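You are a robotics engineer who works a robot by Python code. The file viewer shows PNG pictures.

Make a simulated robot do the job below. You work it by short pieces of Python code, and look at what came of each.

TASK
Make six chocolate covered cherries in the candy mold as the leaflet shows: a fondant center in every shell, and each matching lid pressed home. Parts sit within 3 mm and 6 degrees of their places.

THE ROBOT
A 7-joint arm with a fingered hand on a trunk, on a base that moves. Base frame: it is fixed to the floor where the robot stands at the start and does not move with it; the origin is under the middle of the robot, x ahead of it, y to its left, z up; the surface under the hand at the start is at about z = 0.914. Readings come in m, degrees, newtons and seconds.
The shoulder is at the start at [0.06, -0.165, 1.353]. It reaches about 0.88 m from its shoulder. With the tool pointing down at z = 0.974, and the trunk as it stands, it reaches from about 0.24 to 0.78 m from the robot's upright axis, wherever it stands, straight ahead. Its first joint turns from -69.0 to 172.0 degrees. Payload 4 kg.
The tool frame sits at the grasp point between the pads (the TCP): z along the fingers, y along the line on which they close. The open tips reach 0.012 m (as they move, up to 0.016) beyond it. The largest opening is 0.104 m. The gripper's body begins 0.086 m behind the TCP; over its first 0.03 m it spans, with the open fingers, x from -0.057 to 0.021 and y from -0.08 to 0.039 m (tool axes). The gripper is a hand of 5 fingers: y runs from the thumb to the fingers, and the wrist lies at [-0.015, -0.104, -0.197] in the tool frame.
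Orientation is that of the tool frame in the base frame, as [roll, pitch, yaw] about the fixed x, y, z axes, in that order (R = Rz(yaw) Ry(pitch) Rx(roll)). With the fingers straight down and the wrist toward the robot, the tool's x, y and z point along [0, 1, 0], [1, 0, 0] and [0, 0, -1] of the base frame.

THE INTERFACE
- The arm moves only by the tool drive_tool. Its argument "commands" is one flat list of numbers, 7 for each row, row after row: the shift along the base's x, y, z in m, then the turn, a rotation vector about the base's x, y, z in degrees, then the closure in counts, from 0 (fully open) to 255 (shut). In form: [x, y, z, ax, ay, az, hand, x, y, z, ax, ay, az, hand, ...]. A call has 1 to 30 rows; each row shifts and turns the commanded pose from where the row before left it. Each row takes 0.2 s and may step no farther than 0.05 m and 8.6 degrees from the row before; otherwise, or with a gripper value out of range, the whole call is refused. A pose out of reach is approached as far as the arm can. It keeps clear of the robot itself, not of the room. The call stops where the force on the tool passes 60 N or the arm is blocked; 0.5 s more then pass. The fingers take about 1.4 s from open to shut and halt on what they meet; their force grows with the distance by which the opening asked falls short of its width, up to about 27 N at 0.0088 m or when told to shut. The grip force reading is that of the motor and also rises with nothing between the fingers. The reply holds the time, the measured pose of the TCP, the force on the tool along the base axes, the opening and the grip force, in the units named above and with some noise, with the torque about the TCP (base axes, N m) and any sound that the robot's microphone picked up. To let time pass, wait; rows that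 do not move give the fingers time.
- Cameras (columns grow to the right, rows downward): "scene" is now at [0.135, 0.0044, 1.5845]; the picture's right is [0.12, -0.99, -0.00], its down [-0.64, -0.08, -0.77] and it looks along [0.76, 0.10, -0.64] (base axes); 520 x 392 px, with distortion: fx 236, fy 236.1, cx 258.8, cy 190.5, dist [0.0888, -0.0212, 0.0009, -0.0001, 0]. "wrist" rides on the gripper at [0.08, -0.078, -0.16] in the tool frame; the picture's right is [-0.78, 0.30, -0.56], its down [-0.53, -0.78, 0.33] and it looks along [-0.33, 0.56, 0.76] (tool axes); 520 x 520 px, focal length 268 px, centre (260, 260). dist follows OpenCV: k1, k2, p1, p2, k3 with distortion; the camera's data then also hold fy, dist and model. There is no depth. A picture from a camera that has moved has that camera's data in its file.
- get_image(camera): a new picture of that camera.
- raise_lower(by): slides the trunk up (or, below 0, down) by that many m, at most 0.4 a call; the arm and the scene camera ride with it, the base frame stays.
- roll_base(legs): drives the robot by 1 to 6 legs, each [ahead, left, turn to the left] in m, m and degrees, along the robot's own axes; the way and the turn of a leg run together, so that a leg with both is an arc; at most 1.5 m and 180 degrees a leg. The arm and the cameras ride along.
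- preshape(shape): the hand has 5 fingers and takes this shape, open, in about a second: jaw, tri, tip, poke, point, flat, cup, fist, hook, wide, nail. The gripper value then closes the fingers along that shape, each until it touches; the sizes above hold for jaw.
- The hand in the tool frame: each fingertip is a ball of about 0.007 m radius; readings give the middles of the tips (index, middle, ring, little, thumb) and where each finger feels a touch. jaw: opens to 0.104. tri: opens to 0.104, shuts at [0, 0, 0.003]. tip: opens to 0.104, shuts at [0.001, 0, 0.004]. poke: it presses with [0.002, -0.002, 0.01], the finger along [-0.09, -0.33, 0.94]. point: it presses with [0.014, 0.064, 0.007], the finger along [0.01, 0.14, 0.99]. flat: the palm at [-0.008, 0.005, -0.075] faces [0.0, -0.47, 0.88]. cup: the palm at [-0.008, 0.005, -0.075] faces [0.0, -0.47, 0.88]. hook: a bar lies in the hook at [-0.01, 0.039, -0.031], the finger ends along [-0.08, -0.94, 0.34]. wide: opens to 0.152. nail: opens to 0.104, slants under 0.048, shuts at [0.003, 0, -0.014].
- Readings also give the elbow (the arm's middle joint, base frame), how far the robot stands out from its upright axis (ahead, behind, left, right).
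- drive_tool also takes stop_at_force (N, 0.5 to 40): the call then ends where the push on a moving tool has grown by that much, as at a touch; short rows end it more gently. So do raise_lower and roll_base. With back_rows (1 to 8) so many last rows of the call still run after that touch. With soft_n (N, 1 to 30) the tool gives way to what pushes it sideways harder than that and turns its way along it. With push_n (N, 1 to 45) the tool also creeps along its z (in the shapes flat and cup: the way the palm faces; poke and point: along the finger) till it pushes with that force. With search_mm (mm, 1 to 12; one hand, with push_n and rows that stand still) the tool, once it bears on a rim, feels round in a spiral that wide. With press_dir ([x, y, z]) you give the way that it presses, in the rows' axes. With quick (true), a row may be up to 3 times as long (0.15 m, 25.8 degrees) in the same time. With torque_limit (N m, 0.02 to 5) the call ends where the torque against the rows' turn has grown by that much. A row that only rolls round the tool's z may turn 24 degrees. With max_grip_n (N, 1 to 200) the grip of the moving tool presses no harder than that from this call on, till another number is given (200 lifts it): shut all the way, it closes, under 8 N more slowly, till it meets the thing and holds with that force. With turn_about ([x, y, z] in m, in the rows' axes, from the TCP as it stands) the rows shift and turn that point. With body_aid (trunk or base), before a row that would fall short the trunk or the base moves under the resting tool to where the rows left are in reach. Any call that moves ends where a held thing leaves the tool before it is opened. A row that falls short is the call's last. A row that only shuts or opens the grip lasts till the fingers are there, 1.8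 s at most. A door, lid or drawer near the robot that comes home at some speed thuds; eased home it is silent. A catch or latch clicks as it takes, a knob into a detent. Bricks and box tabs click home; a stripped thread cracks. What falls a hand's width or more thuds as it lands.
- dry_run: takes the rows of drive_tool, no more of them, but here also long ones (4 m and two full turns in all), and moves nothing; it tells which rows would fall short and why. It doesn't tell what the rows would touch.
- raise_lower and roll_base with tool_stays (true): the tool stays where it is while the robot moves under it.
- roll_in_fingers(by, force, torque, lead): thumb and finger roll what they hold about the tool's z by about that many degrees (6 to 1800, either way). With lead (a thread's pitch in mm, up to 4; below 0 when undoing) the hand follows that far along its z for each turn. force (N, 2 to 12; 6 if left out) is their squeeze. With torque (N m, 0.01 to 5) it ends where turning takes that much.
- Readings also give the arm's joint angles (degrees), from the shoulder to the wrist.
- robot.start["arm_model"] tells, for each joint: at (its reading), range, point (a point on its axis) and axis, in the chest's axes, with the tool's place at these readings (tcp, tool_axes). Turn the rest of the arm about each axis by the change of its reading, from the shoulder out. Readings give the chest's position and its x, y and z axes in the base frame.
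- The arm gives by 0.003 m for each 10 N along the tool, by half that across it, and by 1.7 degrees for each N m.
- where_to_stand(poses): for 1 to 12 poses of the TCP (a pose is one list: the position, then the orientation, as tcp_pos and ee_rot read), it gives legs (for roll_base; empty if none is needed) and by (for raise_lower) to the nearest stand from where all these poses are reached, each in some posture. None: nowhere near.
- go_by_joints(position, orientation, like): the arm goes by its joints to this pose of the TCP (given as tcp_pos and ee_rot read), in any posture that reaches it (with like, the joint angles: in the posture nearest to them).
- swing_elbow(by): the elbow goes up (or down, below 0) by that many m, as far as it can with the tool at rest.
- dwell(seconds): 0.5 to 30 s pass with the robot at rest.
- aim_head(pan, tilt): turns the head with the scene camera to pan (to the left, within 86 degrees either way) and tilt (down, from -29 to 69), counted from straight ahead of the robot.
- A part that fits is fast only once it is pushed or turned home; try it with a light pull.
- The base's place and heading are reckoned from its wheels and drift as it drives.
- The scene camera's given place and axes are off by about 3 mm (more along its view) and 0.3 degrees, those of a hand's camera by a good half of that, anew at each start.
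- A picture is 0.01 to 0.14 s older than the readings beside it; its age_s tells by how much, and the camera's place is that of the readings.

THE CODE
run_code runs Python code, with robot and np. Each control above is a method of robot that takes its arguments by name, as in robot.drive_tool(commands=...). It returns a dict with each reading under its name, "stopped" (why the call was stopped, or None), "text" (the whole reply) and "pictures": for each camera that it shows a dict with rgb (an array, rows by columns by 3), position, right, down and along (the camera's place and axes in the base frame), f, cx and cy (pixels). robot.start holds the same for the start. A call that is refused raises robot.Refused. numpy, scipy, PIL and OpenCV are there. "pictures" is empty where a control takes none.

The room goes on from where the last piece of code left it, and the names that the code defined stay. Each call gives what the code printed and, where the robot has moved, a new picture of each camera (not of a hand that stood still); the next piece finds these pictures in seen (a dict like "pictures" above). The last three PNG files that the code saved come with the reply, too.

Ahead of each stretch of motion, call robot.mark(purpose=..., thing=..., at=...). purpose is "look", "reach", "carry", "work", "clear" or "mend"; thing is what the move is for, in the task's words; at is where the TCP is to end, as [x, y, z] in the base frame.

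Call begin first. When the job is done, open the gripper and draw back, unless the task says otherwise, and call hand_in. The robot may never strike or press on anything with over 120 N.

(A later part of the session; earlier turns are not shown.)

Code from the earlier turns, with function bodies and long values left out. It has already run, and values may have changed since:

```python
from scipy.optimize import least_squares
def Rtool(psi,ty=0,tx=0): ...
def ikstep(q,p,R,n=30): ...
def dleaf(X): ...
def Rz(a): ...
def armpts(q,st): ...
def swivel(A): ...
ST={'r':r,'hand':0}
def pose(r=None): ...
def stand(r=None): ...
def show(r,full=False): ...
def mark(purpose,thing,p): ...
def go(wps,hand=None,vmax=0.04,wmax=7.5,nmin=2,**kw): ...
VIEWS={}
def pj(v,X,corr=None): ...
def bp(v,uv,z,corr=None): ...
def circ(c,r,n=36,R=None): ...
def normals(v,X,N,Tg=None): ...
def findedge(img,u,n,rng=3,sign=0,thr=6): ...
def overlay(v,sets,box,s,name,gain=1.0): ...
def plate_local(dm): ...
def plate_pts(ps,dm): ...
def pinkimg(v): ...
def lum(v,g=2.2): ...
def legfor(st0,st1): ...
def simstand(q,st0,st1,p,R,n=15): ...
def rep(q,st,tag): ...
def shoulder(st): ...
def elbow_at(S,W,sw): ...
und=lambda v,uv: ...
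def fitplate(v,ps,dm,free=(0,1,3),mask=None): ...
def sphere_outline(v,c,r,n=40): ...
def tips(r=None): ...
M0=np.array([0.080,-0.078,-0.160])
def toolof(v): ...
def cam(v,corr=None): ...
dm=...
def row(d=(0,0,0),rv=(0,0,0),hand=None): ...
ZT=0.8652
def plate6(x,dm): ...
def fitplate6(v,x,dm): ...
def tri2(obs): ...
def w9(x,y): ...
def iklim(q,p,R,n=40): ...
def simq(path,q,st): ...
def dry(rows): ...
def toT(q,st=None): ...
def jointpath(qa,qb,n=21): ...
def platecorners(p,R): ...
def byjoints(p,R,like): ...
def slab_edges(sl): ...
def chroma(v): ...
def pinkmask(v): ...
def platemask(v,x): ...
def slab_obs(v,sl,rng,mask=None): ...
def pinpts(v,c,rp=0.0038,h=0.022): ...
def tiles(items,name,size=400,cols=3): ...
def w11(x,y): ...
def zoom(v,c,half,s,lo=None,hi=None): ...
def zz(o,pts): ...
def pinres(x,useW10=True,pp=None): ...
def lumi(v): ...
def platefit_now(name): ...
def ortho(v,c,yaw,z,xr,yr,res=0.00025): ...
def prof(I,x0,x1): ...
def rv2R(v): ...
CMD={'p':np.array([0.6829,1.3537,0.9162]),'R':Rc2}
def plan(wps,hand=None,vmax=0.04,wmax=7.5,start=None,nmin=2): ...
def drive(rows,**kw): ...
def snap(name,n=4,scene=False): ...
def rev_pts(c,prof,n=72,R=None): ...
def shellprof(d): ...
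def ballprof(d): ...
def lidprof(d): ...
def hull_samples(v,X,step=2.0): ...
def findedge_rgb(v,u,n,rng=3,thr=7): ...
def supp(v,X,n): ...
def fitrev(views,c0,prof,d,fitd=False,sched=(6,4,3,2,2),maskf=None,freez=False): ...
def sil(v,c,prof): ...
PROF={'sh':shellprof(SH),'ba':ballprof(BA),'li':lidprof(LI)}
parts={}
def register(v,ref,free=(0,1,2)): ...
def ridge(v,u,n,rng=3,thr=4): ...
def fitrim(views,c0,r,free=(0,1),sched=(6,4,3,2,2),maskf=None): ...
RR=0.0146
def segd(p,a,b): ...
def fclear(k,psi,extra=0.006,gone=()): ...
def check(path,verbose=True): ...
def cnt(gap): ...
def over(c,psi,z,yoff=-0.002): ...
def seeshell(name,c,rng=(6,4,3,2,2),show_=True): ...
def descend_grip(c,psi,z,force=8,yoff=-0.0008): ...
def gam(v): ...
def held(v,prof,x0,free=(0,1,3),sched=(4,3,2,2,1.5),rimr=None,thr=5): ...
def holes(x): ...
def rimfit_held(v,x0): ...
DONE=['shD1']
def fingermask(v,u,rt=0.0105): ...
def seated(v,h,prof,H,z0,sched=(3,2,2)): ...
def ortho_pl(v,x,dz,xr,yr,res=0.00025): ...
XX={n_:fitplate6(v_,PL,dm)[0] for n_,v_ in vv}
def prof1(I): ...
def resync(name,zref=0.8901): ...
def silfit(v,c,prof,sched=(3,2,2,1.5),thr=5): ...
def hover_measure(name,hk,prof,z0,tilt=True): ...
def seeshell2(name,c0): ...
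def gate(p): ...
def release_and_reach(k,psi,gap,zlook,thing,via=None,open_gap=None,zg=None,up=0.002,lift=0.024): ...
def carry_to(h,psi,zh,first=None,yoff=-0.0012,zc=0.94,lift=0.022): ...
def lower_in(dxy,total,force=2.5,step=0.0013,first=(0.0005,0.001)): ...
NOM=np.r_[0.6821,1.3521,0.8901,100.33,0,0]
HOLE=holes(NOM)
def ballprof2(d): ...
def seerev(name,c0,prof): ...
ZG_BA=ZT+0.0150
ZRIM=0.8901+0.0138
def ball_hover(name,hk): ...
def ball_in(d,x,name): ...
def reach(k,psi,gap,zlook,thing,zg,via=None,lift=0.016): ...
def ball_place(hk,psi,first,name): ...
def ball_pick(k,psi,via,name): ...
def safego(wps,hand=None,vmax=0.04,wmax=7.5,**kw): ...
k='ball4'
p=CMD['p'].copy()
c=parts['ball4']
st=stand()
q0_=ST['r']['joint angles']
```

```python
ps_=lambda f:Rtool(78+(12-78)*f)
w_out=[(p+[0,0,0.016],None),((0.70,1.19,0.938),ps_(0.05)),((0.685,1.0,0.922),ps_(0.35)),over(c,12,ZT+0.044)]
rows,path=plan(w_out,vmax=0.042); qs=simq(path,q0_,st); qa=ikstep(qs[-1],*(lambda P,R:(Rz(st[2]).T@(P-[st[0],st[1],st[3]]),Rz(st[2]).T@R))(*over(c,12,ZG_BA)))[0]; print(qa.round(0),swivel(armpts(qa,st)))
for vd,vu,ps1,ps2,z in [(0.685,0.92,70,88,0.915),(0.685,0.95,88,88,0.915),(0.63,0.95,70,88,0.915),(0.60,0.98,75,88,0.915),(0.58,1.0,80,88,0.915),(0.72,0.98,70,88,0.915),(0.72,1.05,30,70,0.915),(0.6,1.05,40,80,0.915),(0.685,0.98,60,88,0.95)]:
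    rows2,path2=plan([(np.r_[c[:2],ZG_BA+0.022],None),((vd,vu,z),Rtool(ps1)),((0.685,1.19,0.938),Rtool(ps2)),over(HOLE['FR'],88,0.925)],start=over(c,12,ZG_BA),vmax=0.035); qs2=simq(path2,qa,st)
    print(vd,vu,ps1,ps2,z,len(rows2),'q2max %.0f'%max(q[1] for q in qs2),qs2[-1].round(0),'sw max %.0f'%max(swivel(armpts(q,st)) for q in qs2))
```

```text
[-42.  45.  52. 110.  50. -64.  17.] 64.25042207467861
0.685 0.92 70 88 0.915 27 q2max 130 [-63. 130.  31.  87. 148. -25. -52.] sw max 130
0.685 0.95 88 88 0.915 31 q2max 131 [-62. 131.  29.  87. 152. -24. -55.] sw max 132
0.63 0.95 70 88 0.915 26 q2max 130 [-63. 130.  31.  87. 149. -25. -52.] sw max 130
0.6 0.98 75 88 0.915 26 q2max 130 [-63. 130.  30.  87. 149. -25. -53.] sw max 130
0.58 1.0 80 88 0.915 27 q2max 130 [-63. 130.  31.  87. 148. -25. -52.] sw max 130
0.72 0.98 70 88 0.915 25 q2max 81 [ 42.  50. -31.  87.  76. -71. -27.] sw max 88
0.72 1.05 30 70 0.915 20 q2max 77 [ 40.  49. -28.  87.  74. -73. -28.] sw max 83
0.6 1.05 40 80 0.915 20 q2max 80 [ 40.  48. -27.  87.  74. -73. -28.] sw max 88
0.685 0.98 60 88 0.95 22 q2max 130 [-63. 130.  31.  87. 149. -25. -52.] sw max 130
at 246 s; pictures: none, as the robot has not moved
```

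```python
k='ball4'; psi=12
mark('reach','fondant center',np.r_[parts[k][:2],ZG_BA])
r=safego(w_out,hand=[ST['hand']]+[cnt(0.034)]*3,vmax=0.042)
v,c=seerev('g12',parts[k],PROF['ba']); assert np.linalg.norm(c-parts[k])<0.006
r=descend_grip(c,psi,ZG_BA,force=4.5,yoff=-0.0012); t=r['touch']
assert t[0][1]-t[4][1]>0.0205 and r['gripper_force']>3
DONE.append(k)
ym=(t[0][1]+t[4][1])/2; tgt,Rt=over(HOLE['FR'],88,ZRIM+0.021,ym)
w_back=[(CMD['p']+[0,0,0.024],None),((0.725,1.05,0.922),Rtool(30)),((0.70,1.19,0.94),Rtool(68)),(np.r_[tgt[:2]-[-0.003,0.012],0.938],Rtool(86)),(tgt,Rt)]
rows,path=plan(w_back,vmax=0.035); check(path)
probe=np.vstack([rows,row(np.r_[HOLE['BL'][:2]-tgt[:2],0])]); print(dry(probe))
```

```text
check: n 19 hand 0.153 cam 0.057 arm-axis 0.138 elbow zmin 1.04 q end [-43.  46.  56. 112.  52. -68.  17.] q2max 78
t 250.6 tcp [0.6746 0.8758 0.9072] psi 12.0 zax [-0.003  0.005 -1.   ] F [0.8, -0.2, -0.6] T [0.01, 0.01, 0.0] gap 0.0346 gf 0.1 stopped None
   q [-40.4, 44.9, 55.5, 112.4, 50.8, -70.3, 16.2] elbow [0.292 0.708 1.03 ] stand [ 0.06   1.062 44.2    1.212]
    joints allow a turn about the tool's z of: [140.0, -120.0]
   cmd [0.6748 0.8762 0.9092] psi 12.00 read-cmd mm [-0.2 -0.5 -2. ]
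   now [-40.  45.  56. 112.  51. -70.  16.] elb [0.29 0.71 1.03] sw 60 clear 0.356
found [0.6731 0.877  0.8652] 0.29 57 moved mm [0.3 1.2 0. ]
t 252.5 tcp [0.6759 0.8767 0.8801] psi 12.0 zax [-0.003  0.005 -1.   ] F [0.1, -0.7, -0.3] T [0.0, -0.02, -0.03] gap 0.0346 gf 0.0 stopped None
   q [-39.6, 43.2, 51.7, 110.8, 48.4, -66.6, 15.6] elbow [0.284 0.717 1.021] stand [ 0.06   1.062 44.2    1.212]
    joints allow a turn about the tool's z of: [80.0, -190.0]
   cmd [0.6743 0.8772 0.8802] psi 12.00 read-cmd mm [ 1.6 -0.6 -0.1]
t 254.2 tcp [0.6755 0.8769 0.8796] psi 12.0 zax [-0.003  0.005 -1.   ] F [-0.5, 0.8, 0.3] T [0.0, 0.03, 0.04] gap 0.0186 gf 4.8 stopped None
   q [-39.6, 43.1, 51.6, 110.8, 48.3, -66.6, 15.7] elbow [0.284 0.717 1.021] stand [ 0.06   1.062 44.2    1.212]
    mean force: [-0.04, 0.24, 0.23]
    touch: [[0.0002, 0.0109, 0.0025], -, -, -, [-0.0006, -0.0113, 0.0027]]
    joints allow a turn about the tool's z of: [80.0, -190.0]
   cmd [0.6743 0.8772 0.8802] psi 12.00 read-cmd mm [ 1.2 -0.4 -0.6]
[[0.0007, 0.0165, 0.0043], [-0.0085, -0.004, -0.054], [-0.0249, -0.0073, -0.0627], [-0.0355, -0.0078, -0.0665], [0.0, -0.0187, 0.0027]]
check: n 20 hand 0.125 cam 0.027 arm-axis 0.121 elbow zmin 1.03 q end [ 40.  47. -27.  86.  73. -74. -28.] q2max 72
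every row is in reach
at 254 s; pictures: scene, wrist, a.png
```

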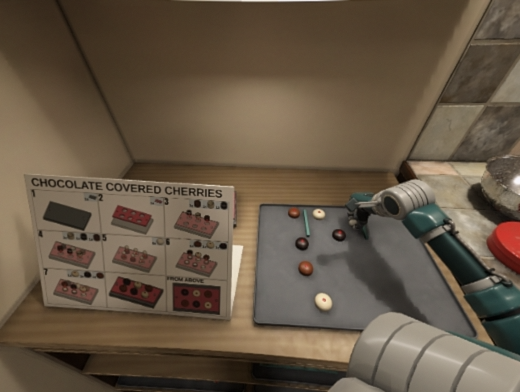

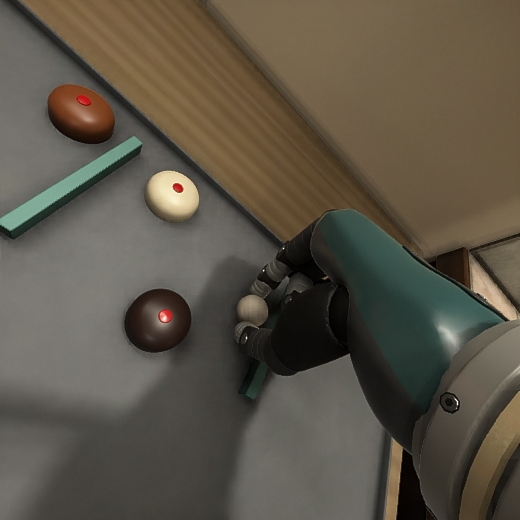

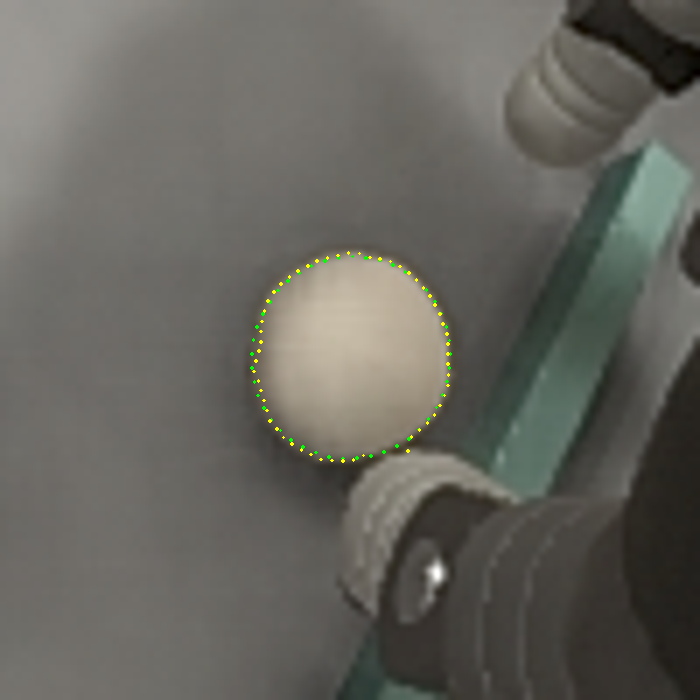

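```python
mark('carry','fondant center',np.r_[HOLE['FR'][:2],ZRIM+0.0125])
r=safego(w_back,vmax=0.035); assert r['gripper_force']>3
v,x,xh,d=ball_hover('h12','FR'); assert np.linalg.norm(d[:2])<0.004 and np.abs(x[:3]-NOM[:3]).max()<0.004
r=ball_in(d,x,'h12b')
```

```text
check: n 20 hand 0.125 cam 0.027 arm-axis 0.121 elbow zmin 1.03 q end [ 40.  47. -27.  86.  73. -74. -28.] q2max 72
t 259.3 tcp [0.6639 1.2912 0.9226] psi 88.1 zax [-0.002 -0.002 -1.   ] F [0.0, 0.4, -0.6] T [-0.01, 0.0, -0.07] gap 0.0182 gf 4.6 stopped None
   q [39.4, 47.5, -26.1, 87.3, 72.8, -74.3, -27.8] elbow [0.505 0.928 1.04 ] stand [ 0.062  1.066 44.2    1.21 ]
    touch: [[0.001, 0.0112, 0.0024], -, -, -, [-0.0001, -0.0118, 0.0023]]
    joints allow a turn about the tool's z of: [110.0, -130.0]
   cmd [0.6636 1.2922 0.9249] psi 88.00 read-cmd mm [ 0.3 -1.  -2.3]
   now [ 39.  48. -26.  87.  73. -74. -28.] elb [0.5  0.93 1.04] sw 54 clear 0.117
plate [  0.6818   1.3517   0.8921 100.303   -0.1092  -0.1875] 0.10 123 diff [-0.3 -0.4  2. ]
held [ 0.4  -0.76 15.  ] 0.15 51 offset mm [  0.12   0.14 -17.77] tips mid y -2.5
t 260.3 tcp [0.6646 1.294  0.9162] psi 88.1 zax [-0.004 -0.003 -1.   ] F [-0.4, -0.4, -0.3] T [0.0, 0.02, 0.01] gap 0.0182 gf 4.3 stopped None
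   q [39.1, 47.2, -26.3, 86.8, 72.5, -73.8, -28.1] elbow [0.501 0.933 1.035] stand [ 0.062  1.066 44.2    1.21 ]
    touch: [[0.0017, 0.0111, 0.0024], -, -, -, [0.0005, -0.0118, 0.0025]]
    joints allow a turn about the tool's z of: [110.0, -130.0]
   cmd [0.6639 1.2925 0.9181] psi 88.00 read-cmd mm [ 0.7  1.5 -1.9]
t 262.0 tcp [0.6646 1.294  0.9166] psi 88.1 zax [-0.004 -0.003 -1.   ] F [-1.0, 0.5, 0.4] T [0.0, -0.02, -0.02] gap 0.0323 gf 0.1 stopped None
   q [39.1, 47.2, -26.3, 86.8, 72.5, -73.8, -28.1] elbow [0.501 0.933 1.035] stand [ 0.062  1.066 44.2    1.21 ]
    mean force: [0.06, 0.06, 0.0]
    joints allow a turn about the tool's z of: [110.0, -130.0]
   cmd [0.6639 1.2925 0.9181] psi 88.00 read-cmd mm [ 0.7  1.5 -1.5]
   tips [-0.0002, 0.0241, 0.0046] [-0.0004, -0.0247, 0.0027]
at 262 s; pictures: scene, wrist, a.png, b.png
```

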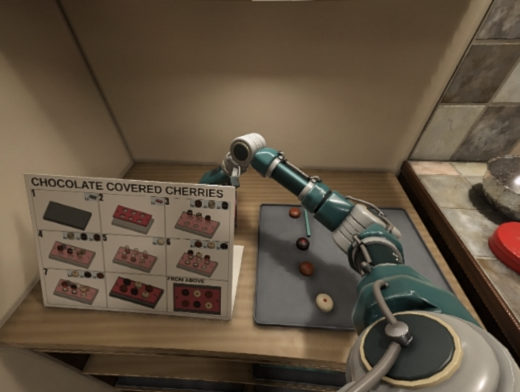

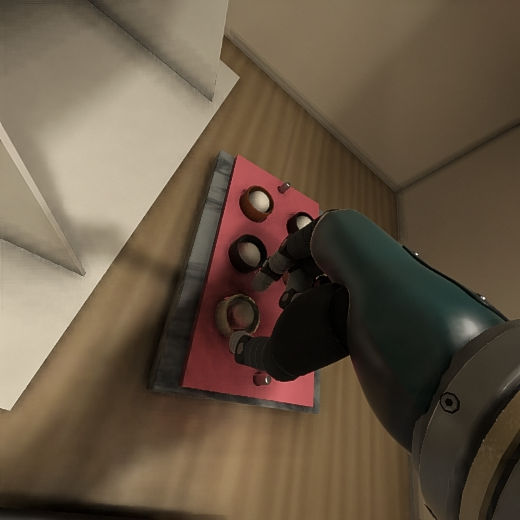

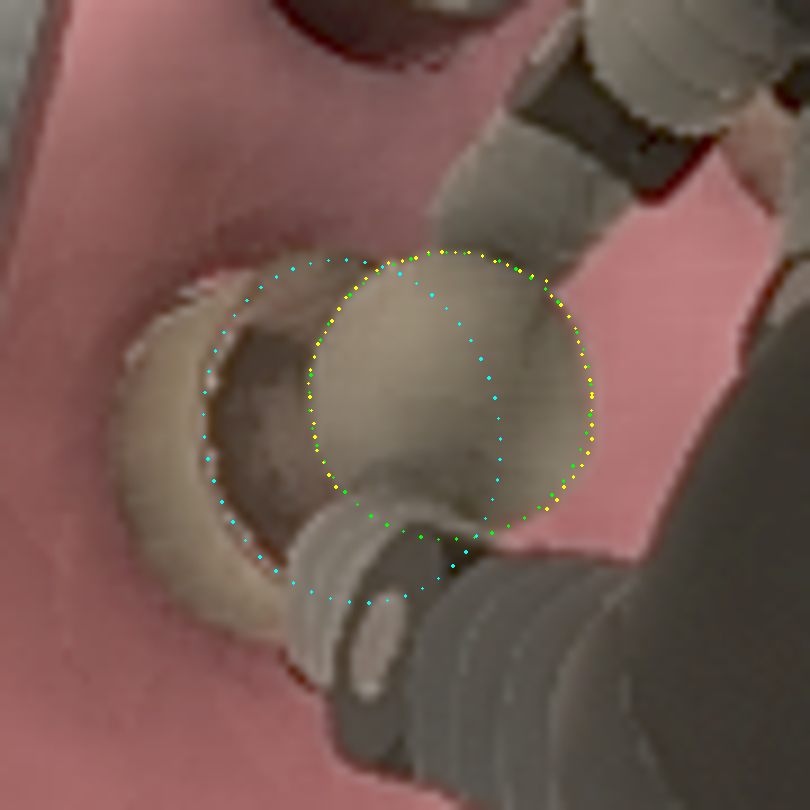

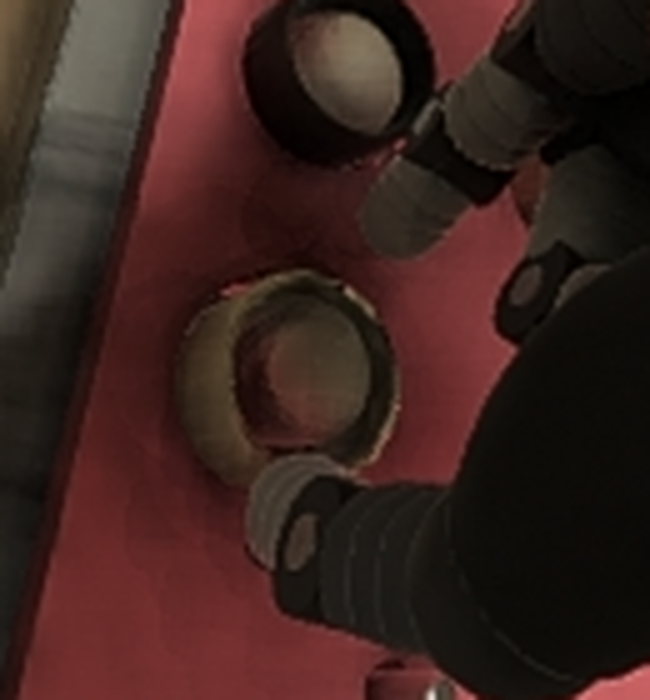

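```python
def lidprof2(d):
    e=2/(d[3]*100); return [(d[0],0),(d[0],d[1])]+[(d[0]*np.cos(t)**e,d[1]+(d[2]-d[1])*np.sin(t)**e) for t in np.linspace(0.1,1.52,12)]
def reddot(v,uv,rad=9):
    f=v['rgbf']; x0,y0=int(uv[0]-rad),int(uv[1]-rad); s=f[y0:y0+2*rad,x0:x0+2*rad]; w=s[...,0]-1.0*s[...,1]-0.6*s[...,2]; w=np.clip(w-0.5*(w.max()+np.median(w)),0,None)>0
    yy,xx=np.nonzero(w); return np.array([x0+xx.mean()+0.5,y0+yy.mean()+0.5])
it=[]
for nm,kk in (('g12','lidD2'),('g12','lidW1'),('g12','lidM1'),('g2','lidD2'),('g2','lidW1'),('g3','lidM2'),('g9b','lidW2'),('g9b','lidM2'),('g5','lidW2')):
    v_=VIEWS[nm]; cs,d_,e,n=fitrev([v_],parts[kk],lidprof2,[0.0186,0.007,0.02,0.02],False,sched=(5,3,2))
    cs,d_,e,n=fitrev([v_],cs[0],lidprof2,d_,True,sched=(2,2)); c_=cs[0]
    uv=reddot(v_,pj(v_,c_+[0,0,0.02])[0]); zs=np.arange(0.012,0.03,0.0002); er=[np.linalg.norm(pj(v_,c_+[0,0,z])[0]-uv) for z in zs]
    print(nm,kk,c_[:2],(d_*1000).round(1),'%.2f'%e,'dot z %.1f err %.1f'%(zs[np.argmin(er)]*1000,min(er)),'view angle %.0f'%np.degrees(np.arctan2(np.linalg.norm((cam(v_)[0]-c_)[:2]),cam(v_)[0][2]-ZT)))
    it.append((v_,[(sil(v_,c_,lidprof2(d_)),'lime')],pj(v_,c_+[0,0,0.01])[0],44 if nm!='g5' else 25,1.7))
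tiles(it,'a.png',440,3)
```

```text
g12 lidD2 [0.6298 0.9232] [18.6  7.7 22.1 17.7] 0.06 dot z 22.2 err 0.2 view angle 14
g12 lidW1 [0.7024 0.9747] [18.3  9.2 21.9 18.7] 0.12 dot z 18.4 err 0.0 view angle 32
g12 lidM1 [0.7007 1.0515] [18.6  7.7 17.6 20.7] 0.09 dot z 18.4 err 0.3 view angle 39
g2 lidD2 [0.6298 0.9211] [18.5  7.3 19.4 19.7] 0.06 dot z 18.4 err 0.8 view angle 41
g2 lidW1 [0.7025 0.972 ] [18.5  0.6 15.8 47.6] 0.08 dot z 17.6 err 0.1 view angle 50
g3 lidM2 [0.5149 1.0234] [19.1  4.5  2.2 29.2] 0.21 dot z 12.0 err 2.1 view angle 12
g9b lidW2 [0.4337 0.988 ] [18.5  9.7 27.5 14.1] 0.13 dot z 18.2 err 0.6 view angle 28
g9b lidM2 [0.5133 1.0241] [18.7  6.7 17.5 25.4] 0.08 dot z 19.2 err 0.8 view angle 45
g5 lidW2 [0.432  0.9863] [18.5  5.3 18.4 27.8] 0.09 dot z 18.0 err 0.4 view angle 44
at 262 s; pictures: a.png
```

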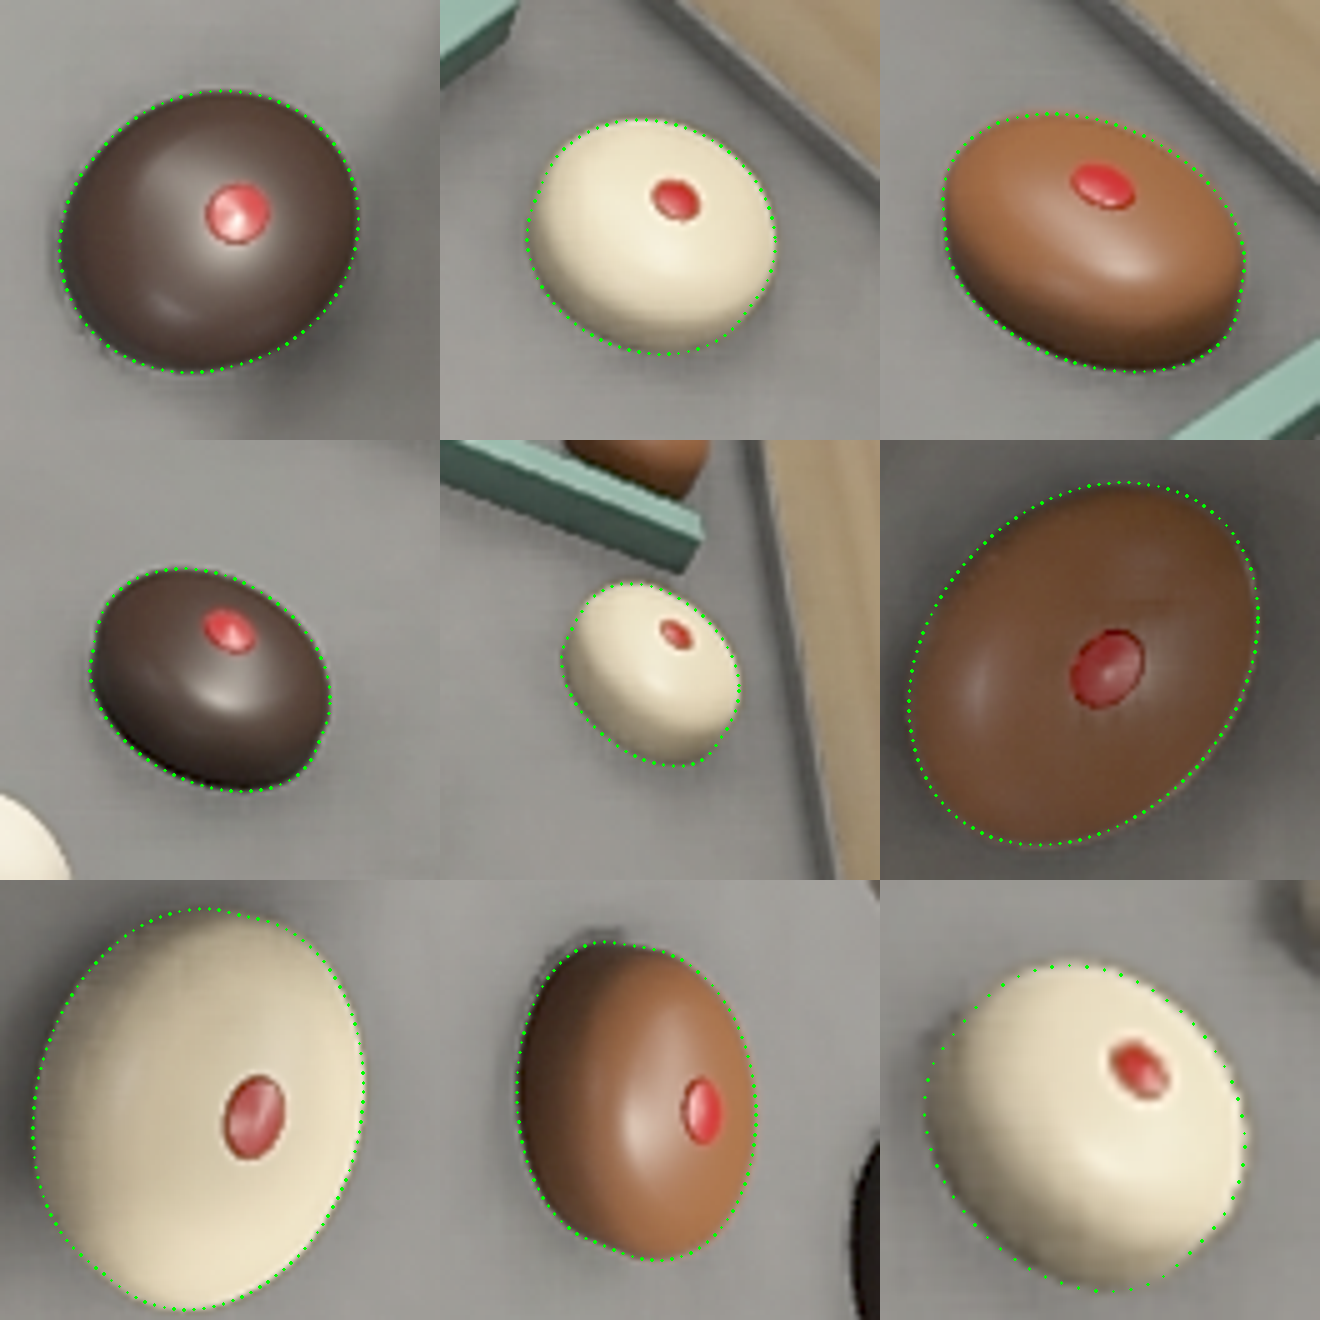

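```python
LI=np.array([0.01855,0.0075,0.018,0.021]); PROF['li']=lidprof2(LI); ZG_LI=ZT+0.0128
parts.update(lidD2=np.array([0.6298,0.9222,ZT]),lidW1=np.array([0.7025,0.974,ZT]),lidM1=np.array([0.7007,1.0515,ZT]),lidW2=np.array([0.433,0.987,ZT]),lidM2=np.array([0.513,1.023,ZT]),lidD1=np.array([0.587,1.030,ZT]))
k='lidD1'; psi=76
r=reach(k,psi,0.049,ZT+0.044,'dark chocolate lid',ZG_LI,via=(0.63,1.09,0.928))
def seelid(name,c0):
    v,c=seerev(name,c0,PROF['li']); uv=reddot(v,pj(v,c+[0,0,0.0183])[0]); c2=bp(v,uv,ZT+0.0183); print('by dot',c2[:2],((c2-c)[:2]*1000).round(1)); return v,np.r_[(c[:2]+c2[:2])/2,ZT]
v,c=seelid('g13',parts[k]); print(r['fingertips'])
```

```text
check: n 11 hand 0.128 cam 0.029 arm-axis 0.121 elbow zmin 1.04 q end [-41.  56.  43. 117.  86. -67. -33.] q2max 76
t 265.3 tcp [0.5875 1.0309 0.9084] psi 76.4 zax [-0.003 -0.003 -1.   ] F [0.9, 0.5, -0.4] T [0.01, 0.01, 0.0] gap 0.0475 gf 0.0 stopped None
   q [-34.7, 52.9, 41.3, 117.3, 82.3, -71.8, -32.3] elbow [0.34  0.721 1.039] stand [ 0.059  1.063 44.2    1.211]
    joints allow a turn about the tool's z of: [100.0, -170.0]
   cmd [0.5872 1.0308 0.9092] psi 76.00 read-cmd mm [ 0.3  0.1 -0.8]
   now [-35.  53.  41. 117.  82. -72. -32.] elb [0.34 0.72 1.04] sw 65 clear 0.267
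found [0.5879 1.0292 0.8652] 0.18 87 moved mm [ 0.9 -0.8  0. ]
by dot [0.5875 1.0291] [-0.4 -0.1]
[[0.0003, 0.0317, 0.0046], [-0.0092, -0.0039, -0.0468], [-0.0249, -0.0066, -0.0548], [-0.0365, -0.0077, -0.0616], [-0.0003, -0.0327, 0.0034]]
at 265 s; pictures: scene, wrist, a.png
```

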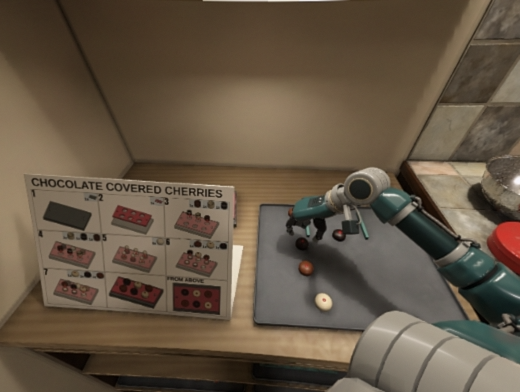

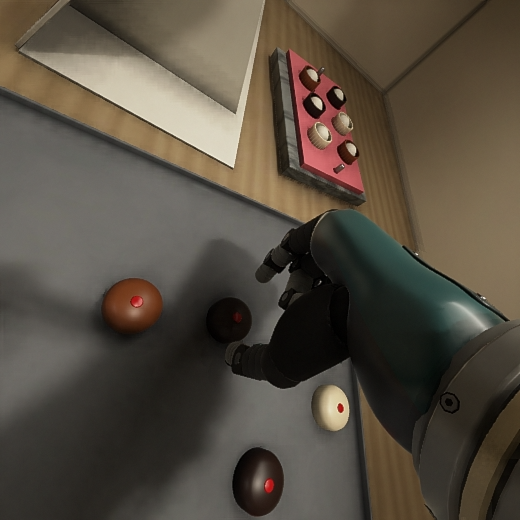

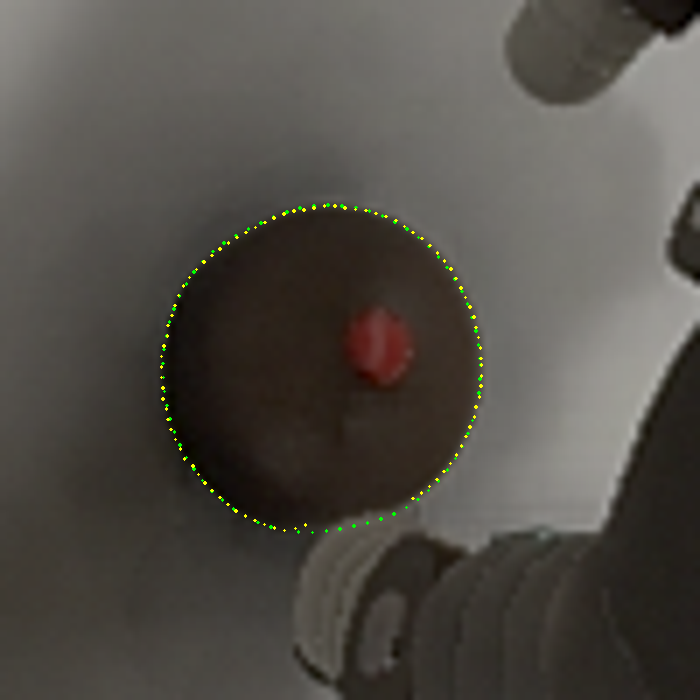

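```python
def lid_grip(c,psi,name,force=8,yoff=-0.0008):
    p,R=over(c,psi,ZT+0.0165,yoff); mid=np.r_[p[:2],p[2]+0.55*(CMD['p'][2]-p[2])]
    rows,_=plan([(mid,R),(p,R)],vmax=0.008); rows=np.vstack([rows]+[row((0,0,-0.001))]*5)
    r=drive(rows,stop_at_force=2.0); z_before=CMD['p'][2]
    assert pose()[0][2]<ZT+0.016,'stopped high'
    F=r['force'][2]; up=0.0004+max(F,0)*0.0004 if 'touch' in r else 0
    r=drive(([row((0,0,up))] if up else [])+[row(hand=255)]*3,max_grip_n=force); print(r['fingertips'])
    v=snap(name,3); x1,ch,Ro,e,ee=held(v,PROF['li'],[0,yoff,0.0125,0,0],free=(0,1,2),sched=(4,3,2,1.5)); print('in hand',(x1[:3]*1000).round(2),'%.2f'%e)
    tiles([(v,[(hull_samples(v,rev_pts(ch,PROF['li'],R=Ro))[0],'lime'),(pj(v,ch+Ro@[0,0,0.0183]),'cyan')],pj(v,ch+[0,0,0.008])[0],50,1.8)],'a.png',800,1)
    return r,x1
r,x1=lid_grip(c,psi,'g13b')
```

```text
t 268.5 tcp [0.5877 1.0298 0.8765] psi 76.5 zax [-0.002 -0.001 -1.   ] F [0.5, 0.1, 0.5] T [0.02, 0.0, 0.01] gap 0.0492 gf 0.0 stopped stopped in row 11: the force on the tool changed by as much as was asked; the commanded pose now lies on the row's line, as far along as the tool got
   q [-34.4, 51.0, 37.2, 114.8, 80.4, -68.5, -35.6] elbow [0.332 0.723 1.034] stand [ 0.059  1.063 44.2    1.211]
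    touch: [[0.0027, 0.0351, 0.0116], -, -, -, -]
    joints allow a turn about the tool's z of: [110.0, -170.0]
    stopped in row 11: the force on the tool changed by as much as was asked; the commanded pose now lies on the row's line, as far along as the tool got
   (commanded z re-read)
   cmd [0.5879 1.03   0.8765] psi 76.00 read-cmd mm [-0.2 -0.2  0. ]
t 269.8 tcp [0.5876 1.0302 0.877 ] psi 76.5 zax [-0.003 -0.003 -1.   ] F [-0.7, -0.6, -0.5] T [-0.04, 0.02, -0.02] gap 0.0318 gf 7.9 stopped None
   q [-34.4, 51.1, 37.2, 115.0, 80.3, -68.6, -35.3] elbow [0.332 0.722 1.034] stand [ 0.059  1.063 44.2    1.211]
    mean force: [0.15, 0.24, 0.55]
    touch: [[-0.0001, 0.0177, 0.0041], -, -, -, [0.0008, -0.0193, 0.0036]]
    joints allow a turn about the tool's z of: [110.0, -170.0]
   cmd [0.5879 1.03   0.8771] psi 76.00 read-cmd mm [-0.3  0.2 -0.1]
[[0.0006, 0.0234, 0.0035], [-0.0082, -0.0039, -0.049], [-0.025, -0.0076, -0.0569], [-0.0363, -0.0079, -0.0624], [0.0001, -0.0253, 0.0023]]
in hand [-0.34 -0.11 14.33] 0.18
at 270 s; pictures: scene, wrist, a.png
```

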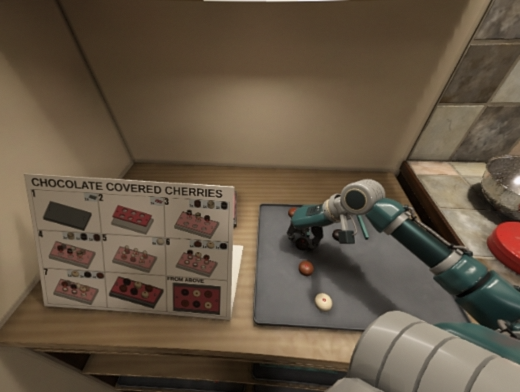

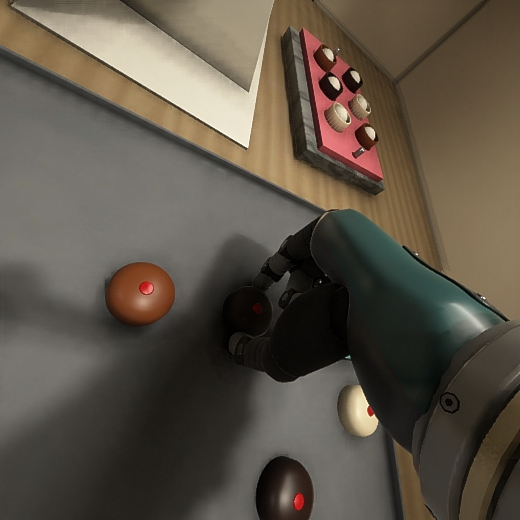

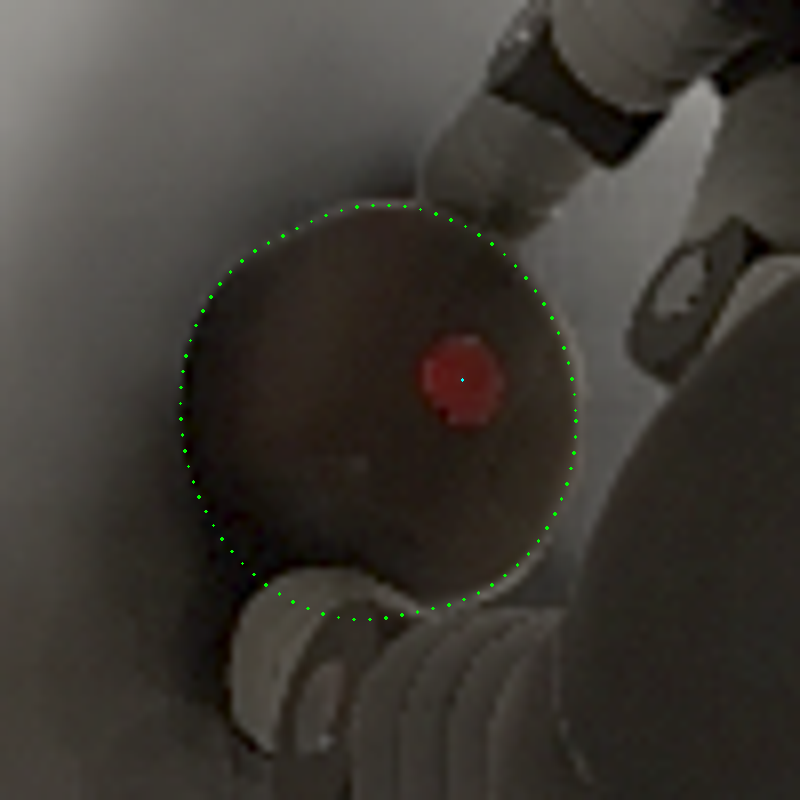

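```python
def handmask(v,u):
    p,R=toolof(v); t=np.array(v['r']['fingertips']); m=fingermask(v,u)
    for c_,rr in [(t[0],0.009),(t[0]+[0,0.003,-0.012],0.01),(t[0]+[0,0.008,-0.025],0.011),(t[0]+[0,0.012,-0.04],0.012),(t[0]+[0,0.012,-0.06],0.016),(t[1],0.012),(np.array([-0.009,0.015,-0.03]),0.016),(np.array([0,-0.03,-0.05]),0.02),(np.array([0,0.0,-0.08]),0.035)]:
        c3=p+R@c_; m|=np.linalg.norm(u-pj(v,c3)[0],axis=1)<rr*267.7/((c3-cam(v)[0])@cam(v)[1][:,2])
    return m
names=['h7','h7b','h8','h8b','h9','h9b','h10','h10b','h11','h11b','h12','h12b']
for n_ in names: XX[n_]=fitplate6(VIEWS[n_],NOM,dm)[0]
def plate_frame_view(n_):
    v_=VIEWS[n_]; x_=XX[n_]; Rp=plate6(x_,dm)[2]; p_,R_=toolof(v_)
    w={k_:v_[k_] for k_ in ('rgb','rgbf','f','cx','cy','r')}; w['_p']=Rp.T@(p_-x_[:3]); w['_Rt']=Rp.T@R_; return w
PV={n_:plate_frame_view(n_) for n_ in names}; HL=holes(np.zeros(6)); SOFF={}
use={'BL':['h7b','h8','h8b','h11','h11b'],'BM':['h7','h7b','h8b','h9','h9b','h11','h11b'],'BR':['h7','h8','h8b','h10','h10b','h11b'],'FL':['h7','h8','h8b','h9b','h11','h12','h12b'],'FM':['h7','h8','h9','h10b','h11','h11b','h12b'],'FR':['h8','h8b','h9','h10','h11','h11b','h12b']}
for hk in use:
    vs_=[PV[n_] for n_ in use[hk]]; xr_,e,n=fitrim(vs_,HL[hk]+[0,0,0.0138],RR,free=(0,1,2),sched=(2,2,1.5),maskf=handmask)
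    late=[fitrim([v_],xr_[:3],RR,free=(0,1),sched=(2,1.5),maskf=handmask) for v_ in vs_]
    SOFF[hk]=xr_[:3]-HL[hk]; print(hk,(SOFF[hk]*1000).round(2),'%.2f'%e,n,[((l[0][:2]-HL[hk][:2])*1000).round(1).tolist() for l in late])
DONE.append(k)
mark('carry','dark chocolate lid',np.r_[HOLE['BL'][:2],ZRIM+0.006])
r=carry_to(HOLE['BL'],88,ZRIM+0.0195,zc=0.942,yoff=-0.001); print(r['fingertips'])
```

```text
BL [ 0.59  1.04 15.49] 0.22 220 [[0.7, 1.1], [0.7, 1.0], [0.6, 1.0], [0.4, 0.9], [0.3, 0.8]]
BM [-0.65  0.45 14.63] 0.15 371 [[-0.7, 0.4], [-0.9, 0.3], [-0.1, 0.6], [-0.5, 0.5], [-0.4, 0.5], [-0.7, 0.5], [-0.8, 0.5]]
BR [ 0.68  1.39 16.96] 0.46 253 [[1.2, 1.7], [0.7, 1.3], [0.7, 1.3], [0.4, 2.1], [-0.2, 1.8], [0.6, 1.3]]
FL [-1.27  0.62 16.96] 0.54 336 [[-1.3, 0.4], [-1.2, 0.2], [-2.0, 0.4], [-0.2, 1.3], [-1.0, 1.2], [-1.0, 1.6], [-1.2, 1.6]]
FM [-0.47  1.17 16.47] 0.47 335 [[-0.4, 1.3], [-1.0, 1.4], [-0.4, 0.8], [-1.1, 0.2], [-0.4, 1.1], [-0.5, 1.3], [-0.9, 1.4]]
FR [-0.57  0.39 14.45] 0.18 368 [[-0.5, 0.4], [-0.5, 0.4], [-0.4, 0.4], [-0.5, 0.3], [-0.7, 0.4], [-0.7, 0.4], [-0.3, 1.1]]
check: n 18 hand 0.133 cam 0.052 arm-axis 0.074 elbow zmin 1.04 q end [ 58.  30. -36.  57.  68. -71. -35.] q2max 73
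t 274.6 tcp [0.7006 1.413  0.9222] psi 88.0 zax [-0.003  0.004 -1.   ] F [-0.9, 0.3, 0.5] T [-0.04, 0.02, 0.03] gap 0.031 gf 8.0 stopped None
   q [57.0, 28.7, -32.5, 59.3, 64.6, -73.1, -34.9] elbow [0.514 1.061 1.059] stand [ 0.062  1.067 44.2    1.211]
    touch: [[-0.0013, 0.0186, 0.0041], -, -, -, [0.0011, -0.0204, 0.0043]]
    joints allow a turn about the tool's z of: [140.0, -30.0]
   cmd [0.7006 1.4132 0.9234] psi 88.00 read-cmd mm [-0.  -0.2 -1.2]
   now [ 57.  29. -32.  59.  65. -73. -35.] elb [0.51 1.07 1.06] sw 43 clear 0.072
[[0.0, 0.0218, 0.0049], [-0.0081, -0.003, -0.0581], [-0.025, -0.0049, -0.0657], [-0.0369, -0.005, -0.0706], [0.0001, -0.0253, 0.0023]]
at 275 s; pictures: scene, wrist
```

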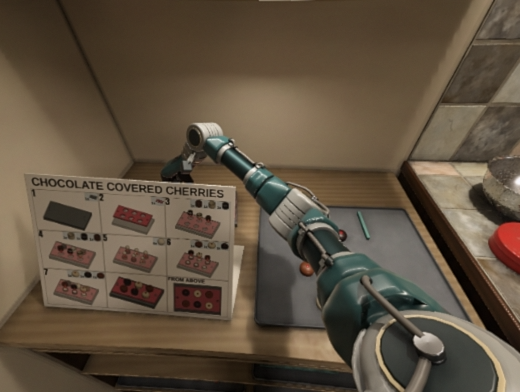

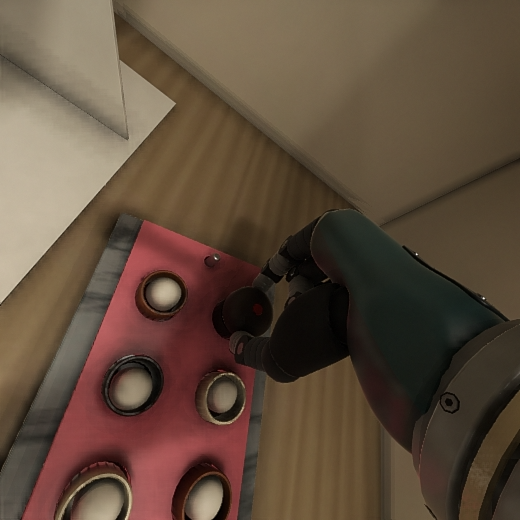

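```python
HR=0.0145; ZRIM=0.8901+HR
for hk in use:
    vs_=[PV[n_] for n_ in use[hk]]; xr_,e,n=fitrim(vs_,HL[hk]+[0,0,HR],RR,free=(0,1,3),sched=(2,2,1.5),maskf=handmask); SOFF[hk]=xr_[:3]-HL[hk]; print(hk,(SOFF[hk]*1000).round(2),'r %.1f'%(xr_[3]*1000),'%.2f'%e)
def lid_pose(v,z0=0.0125,x0=None):
    """lid in the hand from its outline and its red dot"""
    p,R=toolof(v); t=v['r'].get('touch'); y0=(t[0][1]+t[4][1])/2 if t and t[0] and t[4] else -0.001
    x=np.array([0.0003,y0,z0,0,0.]) if x0 is None else np.array(x0,float)
    def fr(x): return p+R@x[:3],R@rv2R([x[4],x[3],0])@np.diag([1,-1,-1.])
    c,Ro=fr(x); uv=reddot(v,pj(v,c+Ro@[0,0,0.0183])[0],11)
    for rng in (3,2,1.5,1.5):
        c,Ro=fr(x); u,n=hull_samples(v,rev_pts(c,PROF['li'],R=Ro),1.5); e,ok=findedge_rgb(gam(v),u,n,rng,4); ok&=~fingermask(v,u); e=e[ok];n=n[ok]
        def res(y):
            c,Ro=fr(y[:5]); return np.r_[supp(v,rev_pts(c,PROF['li'],R=Ro),n)+y[5]-(e*n).sum(1),np.repeat(pj(v,c+Ro@[0,0,0.0183])[0]-uv,8),(y[2]-z0)/0.0005,y[3]/10,y[4]/3,y[5]/2]
        o=least_squares(res,np.r_[x,0],loss='cauchy',f_scale=0.6,x_scale=[1e-3]*3+[2,2,0.5]); x=o.x[:5]
    c,Ro=fr(x); return x,c,Ro,np.median(np.abs(o.fun)),e,o.x[5]
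def lid_hover(name,hk,z0=0.0125):
    v=snap(name,6); x,e,n=fitplate6(v,NOM,dm); print('plate',x,'%.2f'%e,n,'diff',((x-NOM)[:3]*1000).round(1))
    xh,ch,Ro,e,ee,bias=lid_pose(v,z0); sh=holes(x)[hk]+plate6(x,dm)[2]@SOFF[hk]; d=sh-ch
    print('lid in hand',(xh[:3]*1000).round(2),'tilt',xh[3:].round(1),'%.2f bias %.2f'%(e,bias),'offset to rim mm',(d*1000).round(2))
    tiles([(v,[(hull_samples(v,rev_pts(ch,PROF['li'],R=Ro))[0],'lime'),(ee,'yellow'),(pj(v,ch+Ro@[0,0,0.0183]),'lime'),(pj(v,circ(sh,0.0156,50)[0]),'cyan'),(pj(v,circ(sh-[0,0,HR],0.0156,50)[0]),'magenta')],pj(v,ch+[0,0,0.003])[0],48,2.3)],'a.png',960,1)
    return v,x,xh,d
v,x,xh,d=lid_hover('h13','BL')
```

```text
BL [ 1.08  0.43 14.5 ] r 14.8 0.26
BM [-0.62  0.37 14.5 ] r 14.7 0.13
BR [ 0.56 -0.19 14.5 ] r 15.1 0.34
FL [ 0.11 -0.04 14.5 ] r 15.3 0.39
FM [ 0.15  0.3  14.5 ] r 15.0 0.50
FR [-0.59  0.39 14.5 ] r 14.7 0.15
plate [  0.6814   1.351    0.8908 100.3204   0.348   -0.0186] 0.21 104 diff [-0.7 -1.1  0.7]
lid in hand [-0.   -1.16 12.5 ] tilt [-1.6 -1.3] 0.17 bias 0.04 offset to rim mm [-1.32 -0.07 -5.23]
at 275 s; pictures: a.png
```

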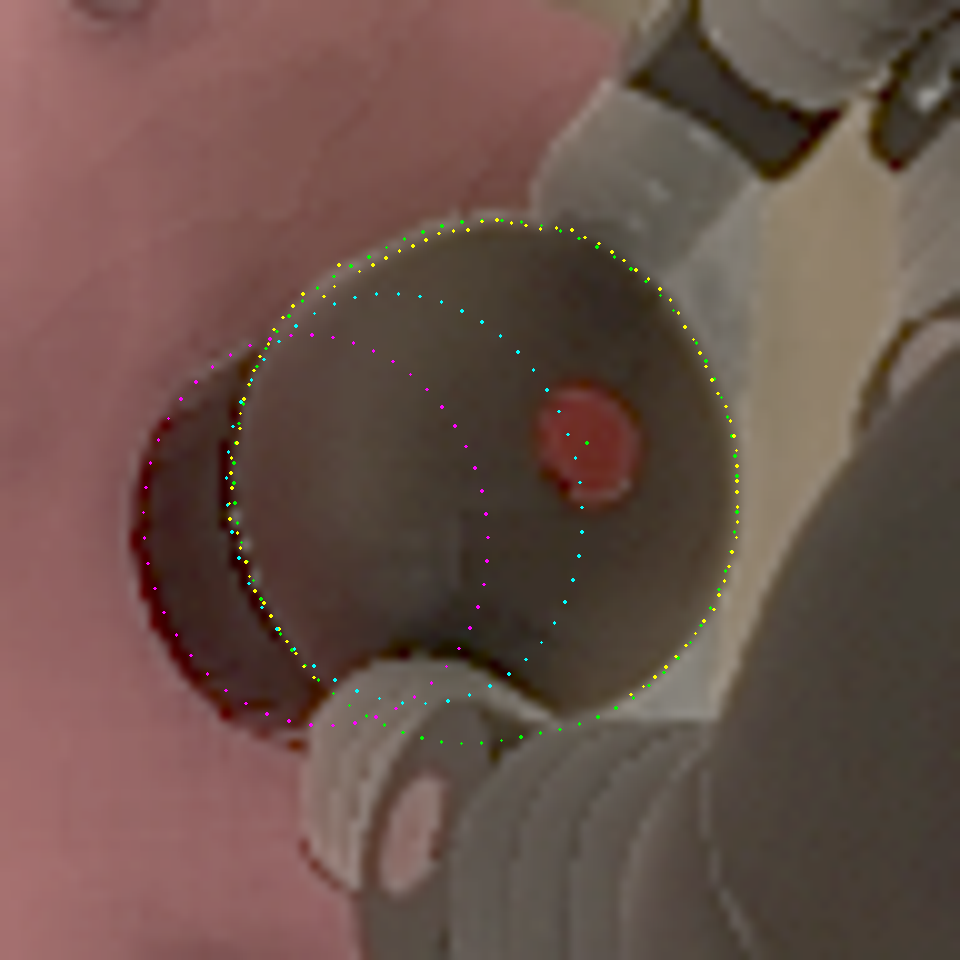

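```python
def lid_state(name,hk,z0=0.0125,pic=True):
    v,x,h=resync(name); v['_p']=v['_p']; xh,ch,Ro,e,ee,bias=lid_pose(v,z0); sh=holes(x)[hk]+plate6(x,dm)[2]@SOFF[hk]
    print('   lid in hand',(xh[:3]*1000).round(2),'tilt',xh[3:].round(1),'%.2f'%e,'lid foot from rim centre mm',((ch-sh)*1000).round(2))
    if pic: tiles([(v,[(hull_samples(v,rev_pts(ch,PROF['li'],R=Ro))[0],'lime'),(pj(v,ch+Ro@[0,0,0.0183]),'lime'),(pj(v,circ(sh-[0,0,HR],0.0156,50)[0]),'magenta')],pj(v,ch+[0,0,0.003])[0],48,2.3)],'a.png',768,1)
    return v,x,xh,ch-sh
r=lower_in((-0.0011,0.0004),0.0057+0.008,force=3,step=0.0008,first=(0.0012,0.0015)); print(r['fingertips'])
v,x,xh,d=lid_state('h13b','BL')
```

```text
t 278.4 tcp [0.6998 1.4142 0.9121] psi 88.0 zax [-0.003  0.002 -1.   ] F [0.1, 0.5, 2.5] T [0.02, -0.02, 0.01] gap 0.031 gf 8.1 stopped stopped in row 16: the force on the tool changed by as much as was asked; the commanded pose now lies on the row's line, as far along as the tool got
   q [56.1, 28.5, -32.5, 58.9, 64.4, -72.1, -35.5] elbow [0.51  1.064 1.056] stand [ 0.062  1.067 44.2    1.211]
    touch: [[-0.0013, 0.0181, 0.0039], -, -, -, [0.0015, -0.0193, 0.0034]]
    joints allow a turn about the tool's z of: [140.0, -30.0]
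    heard: snap
    stopped in row 16: the force on the tool changed by as much as was asked; the commanded pose now lies on the row's line, as far along as the tool got
   (commanded z re-read)
   cmd [0.6995 1.4136 0.9113] psi 88.00 read-cmd mm [0.3 0.6 0.8]
[[0.0, 0.0218, 0.0049], [-0.0081, -0.003, -0.0581], [-0.025, -0.0049, -0.0657], [-0.0369, -0.005, -0.0706], [0.0001, -0.0253, 0.0023]]
   plate [  0.6821   1.3514   0.8897 100.3304   0.3884  -0.1105] 0.17 tcp over plate mm 21.6 cmd z 0.9106
   lid in hand [-0.03 -0.84 12.5 ] tilt [ 0.  -0.1] 0.14 lid foot from rim centre mm [-0.42  0.4  -5.83]
at 278 s; pictures: scene, wrist, a.png
```

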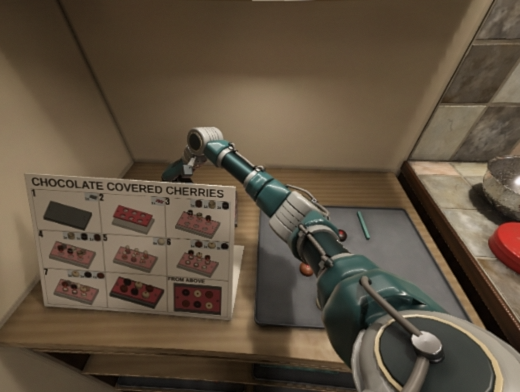

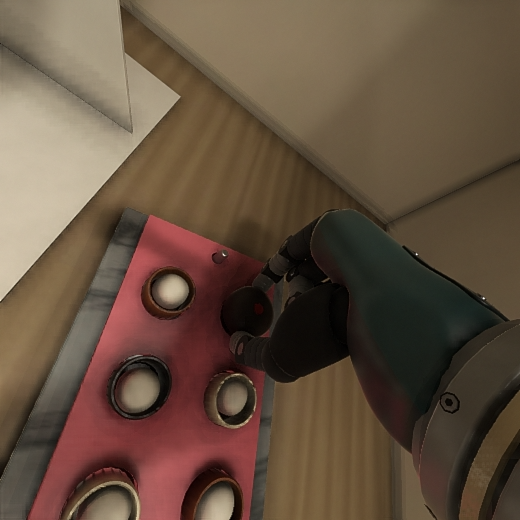

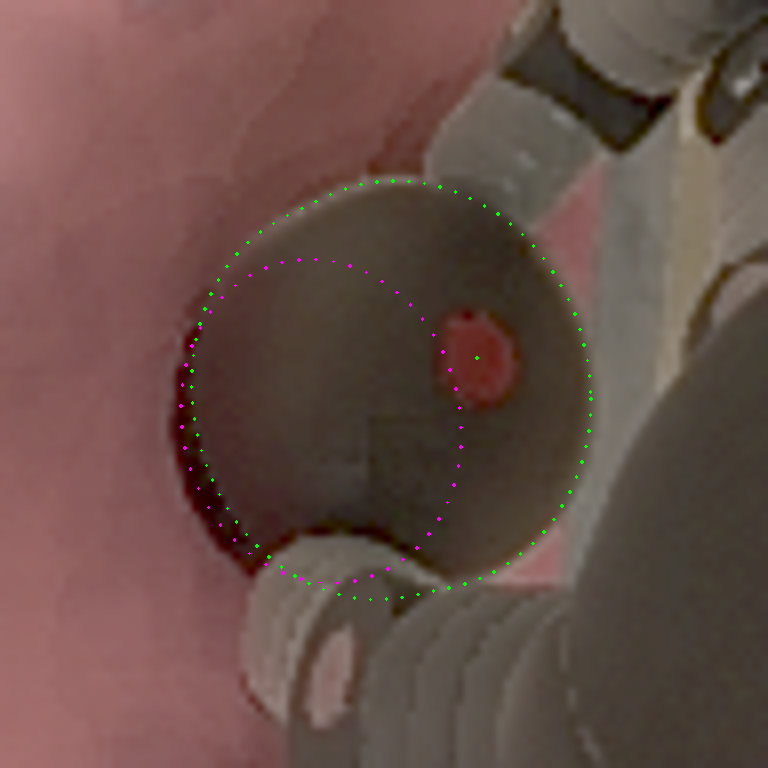

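```python
mark('work','dark chocolate lid',CMD['p']-[0,0,0.001])
r=drive([row((0,0,-0.0008))]*5+[row()]*2,stop_at_force=7); print(r['fingertips'])
v,x,xh,d=lid_state('h13c','BL',0.0121)
```

```text
t 280.0 tcp [0.6991 1.4134 0.9098] psi 88.0 zax [-0.002  0.005 -1.   ] F [-0.8, -1.5, 6.2] T [-0.01, 0.03, 0.03] gap 0.0329 gf 7.9 stopped None
   q [55.9, 28.4, -32.5, 58.8, 64.4, -71.7, -35.6] elbow [0.508 1.062 1.053] stand [ 0.062  1.065 44.2    1.211]
    mean force: [0.68, -0.67, 5.67]
    touch: [[-0.0004, 0.0188, 0.0038], -, -, -, [0.0012, -0.0184, 0.0021]]
    joints allow a turn about the tool's z of: [140.0, -30.0]
   cmd [0.6995 1.4136 0.9066] psi 88.00 read-cmd mm [-0.4 -0.2  3.2]
[[0.0, 0.0218, 0.0049], [-0.0084, -0.0026, -0.0581], [-0.025, -0.0049, -0.0657], [-0.0369, -0.005, -0.0706], [0.0001, -0.0253, 0.0023]]
   plate [  0.6822   1.3516   0.8864 100.3634   0.3325  -0.0832] 0.17 tcp over plate mm 20.2 cmd z 0.9076
   lid in hand [-0.42 -0.18 12.1 ] tilt [-0.1 -0.5] 0.18 lid foot from rim centre mm [-0.12  0.83 -6.78]
at 280 s; pictures: scene, wrist, a.png
```

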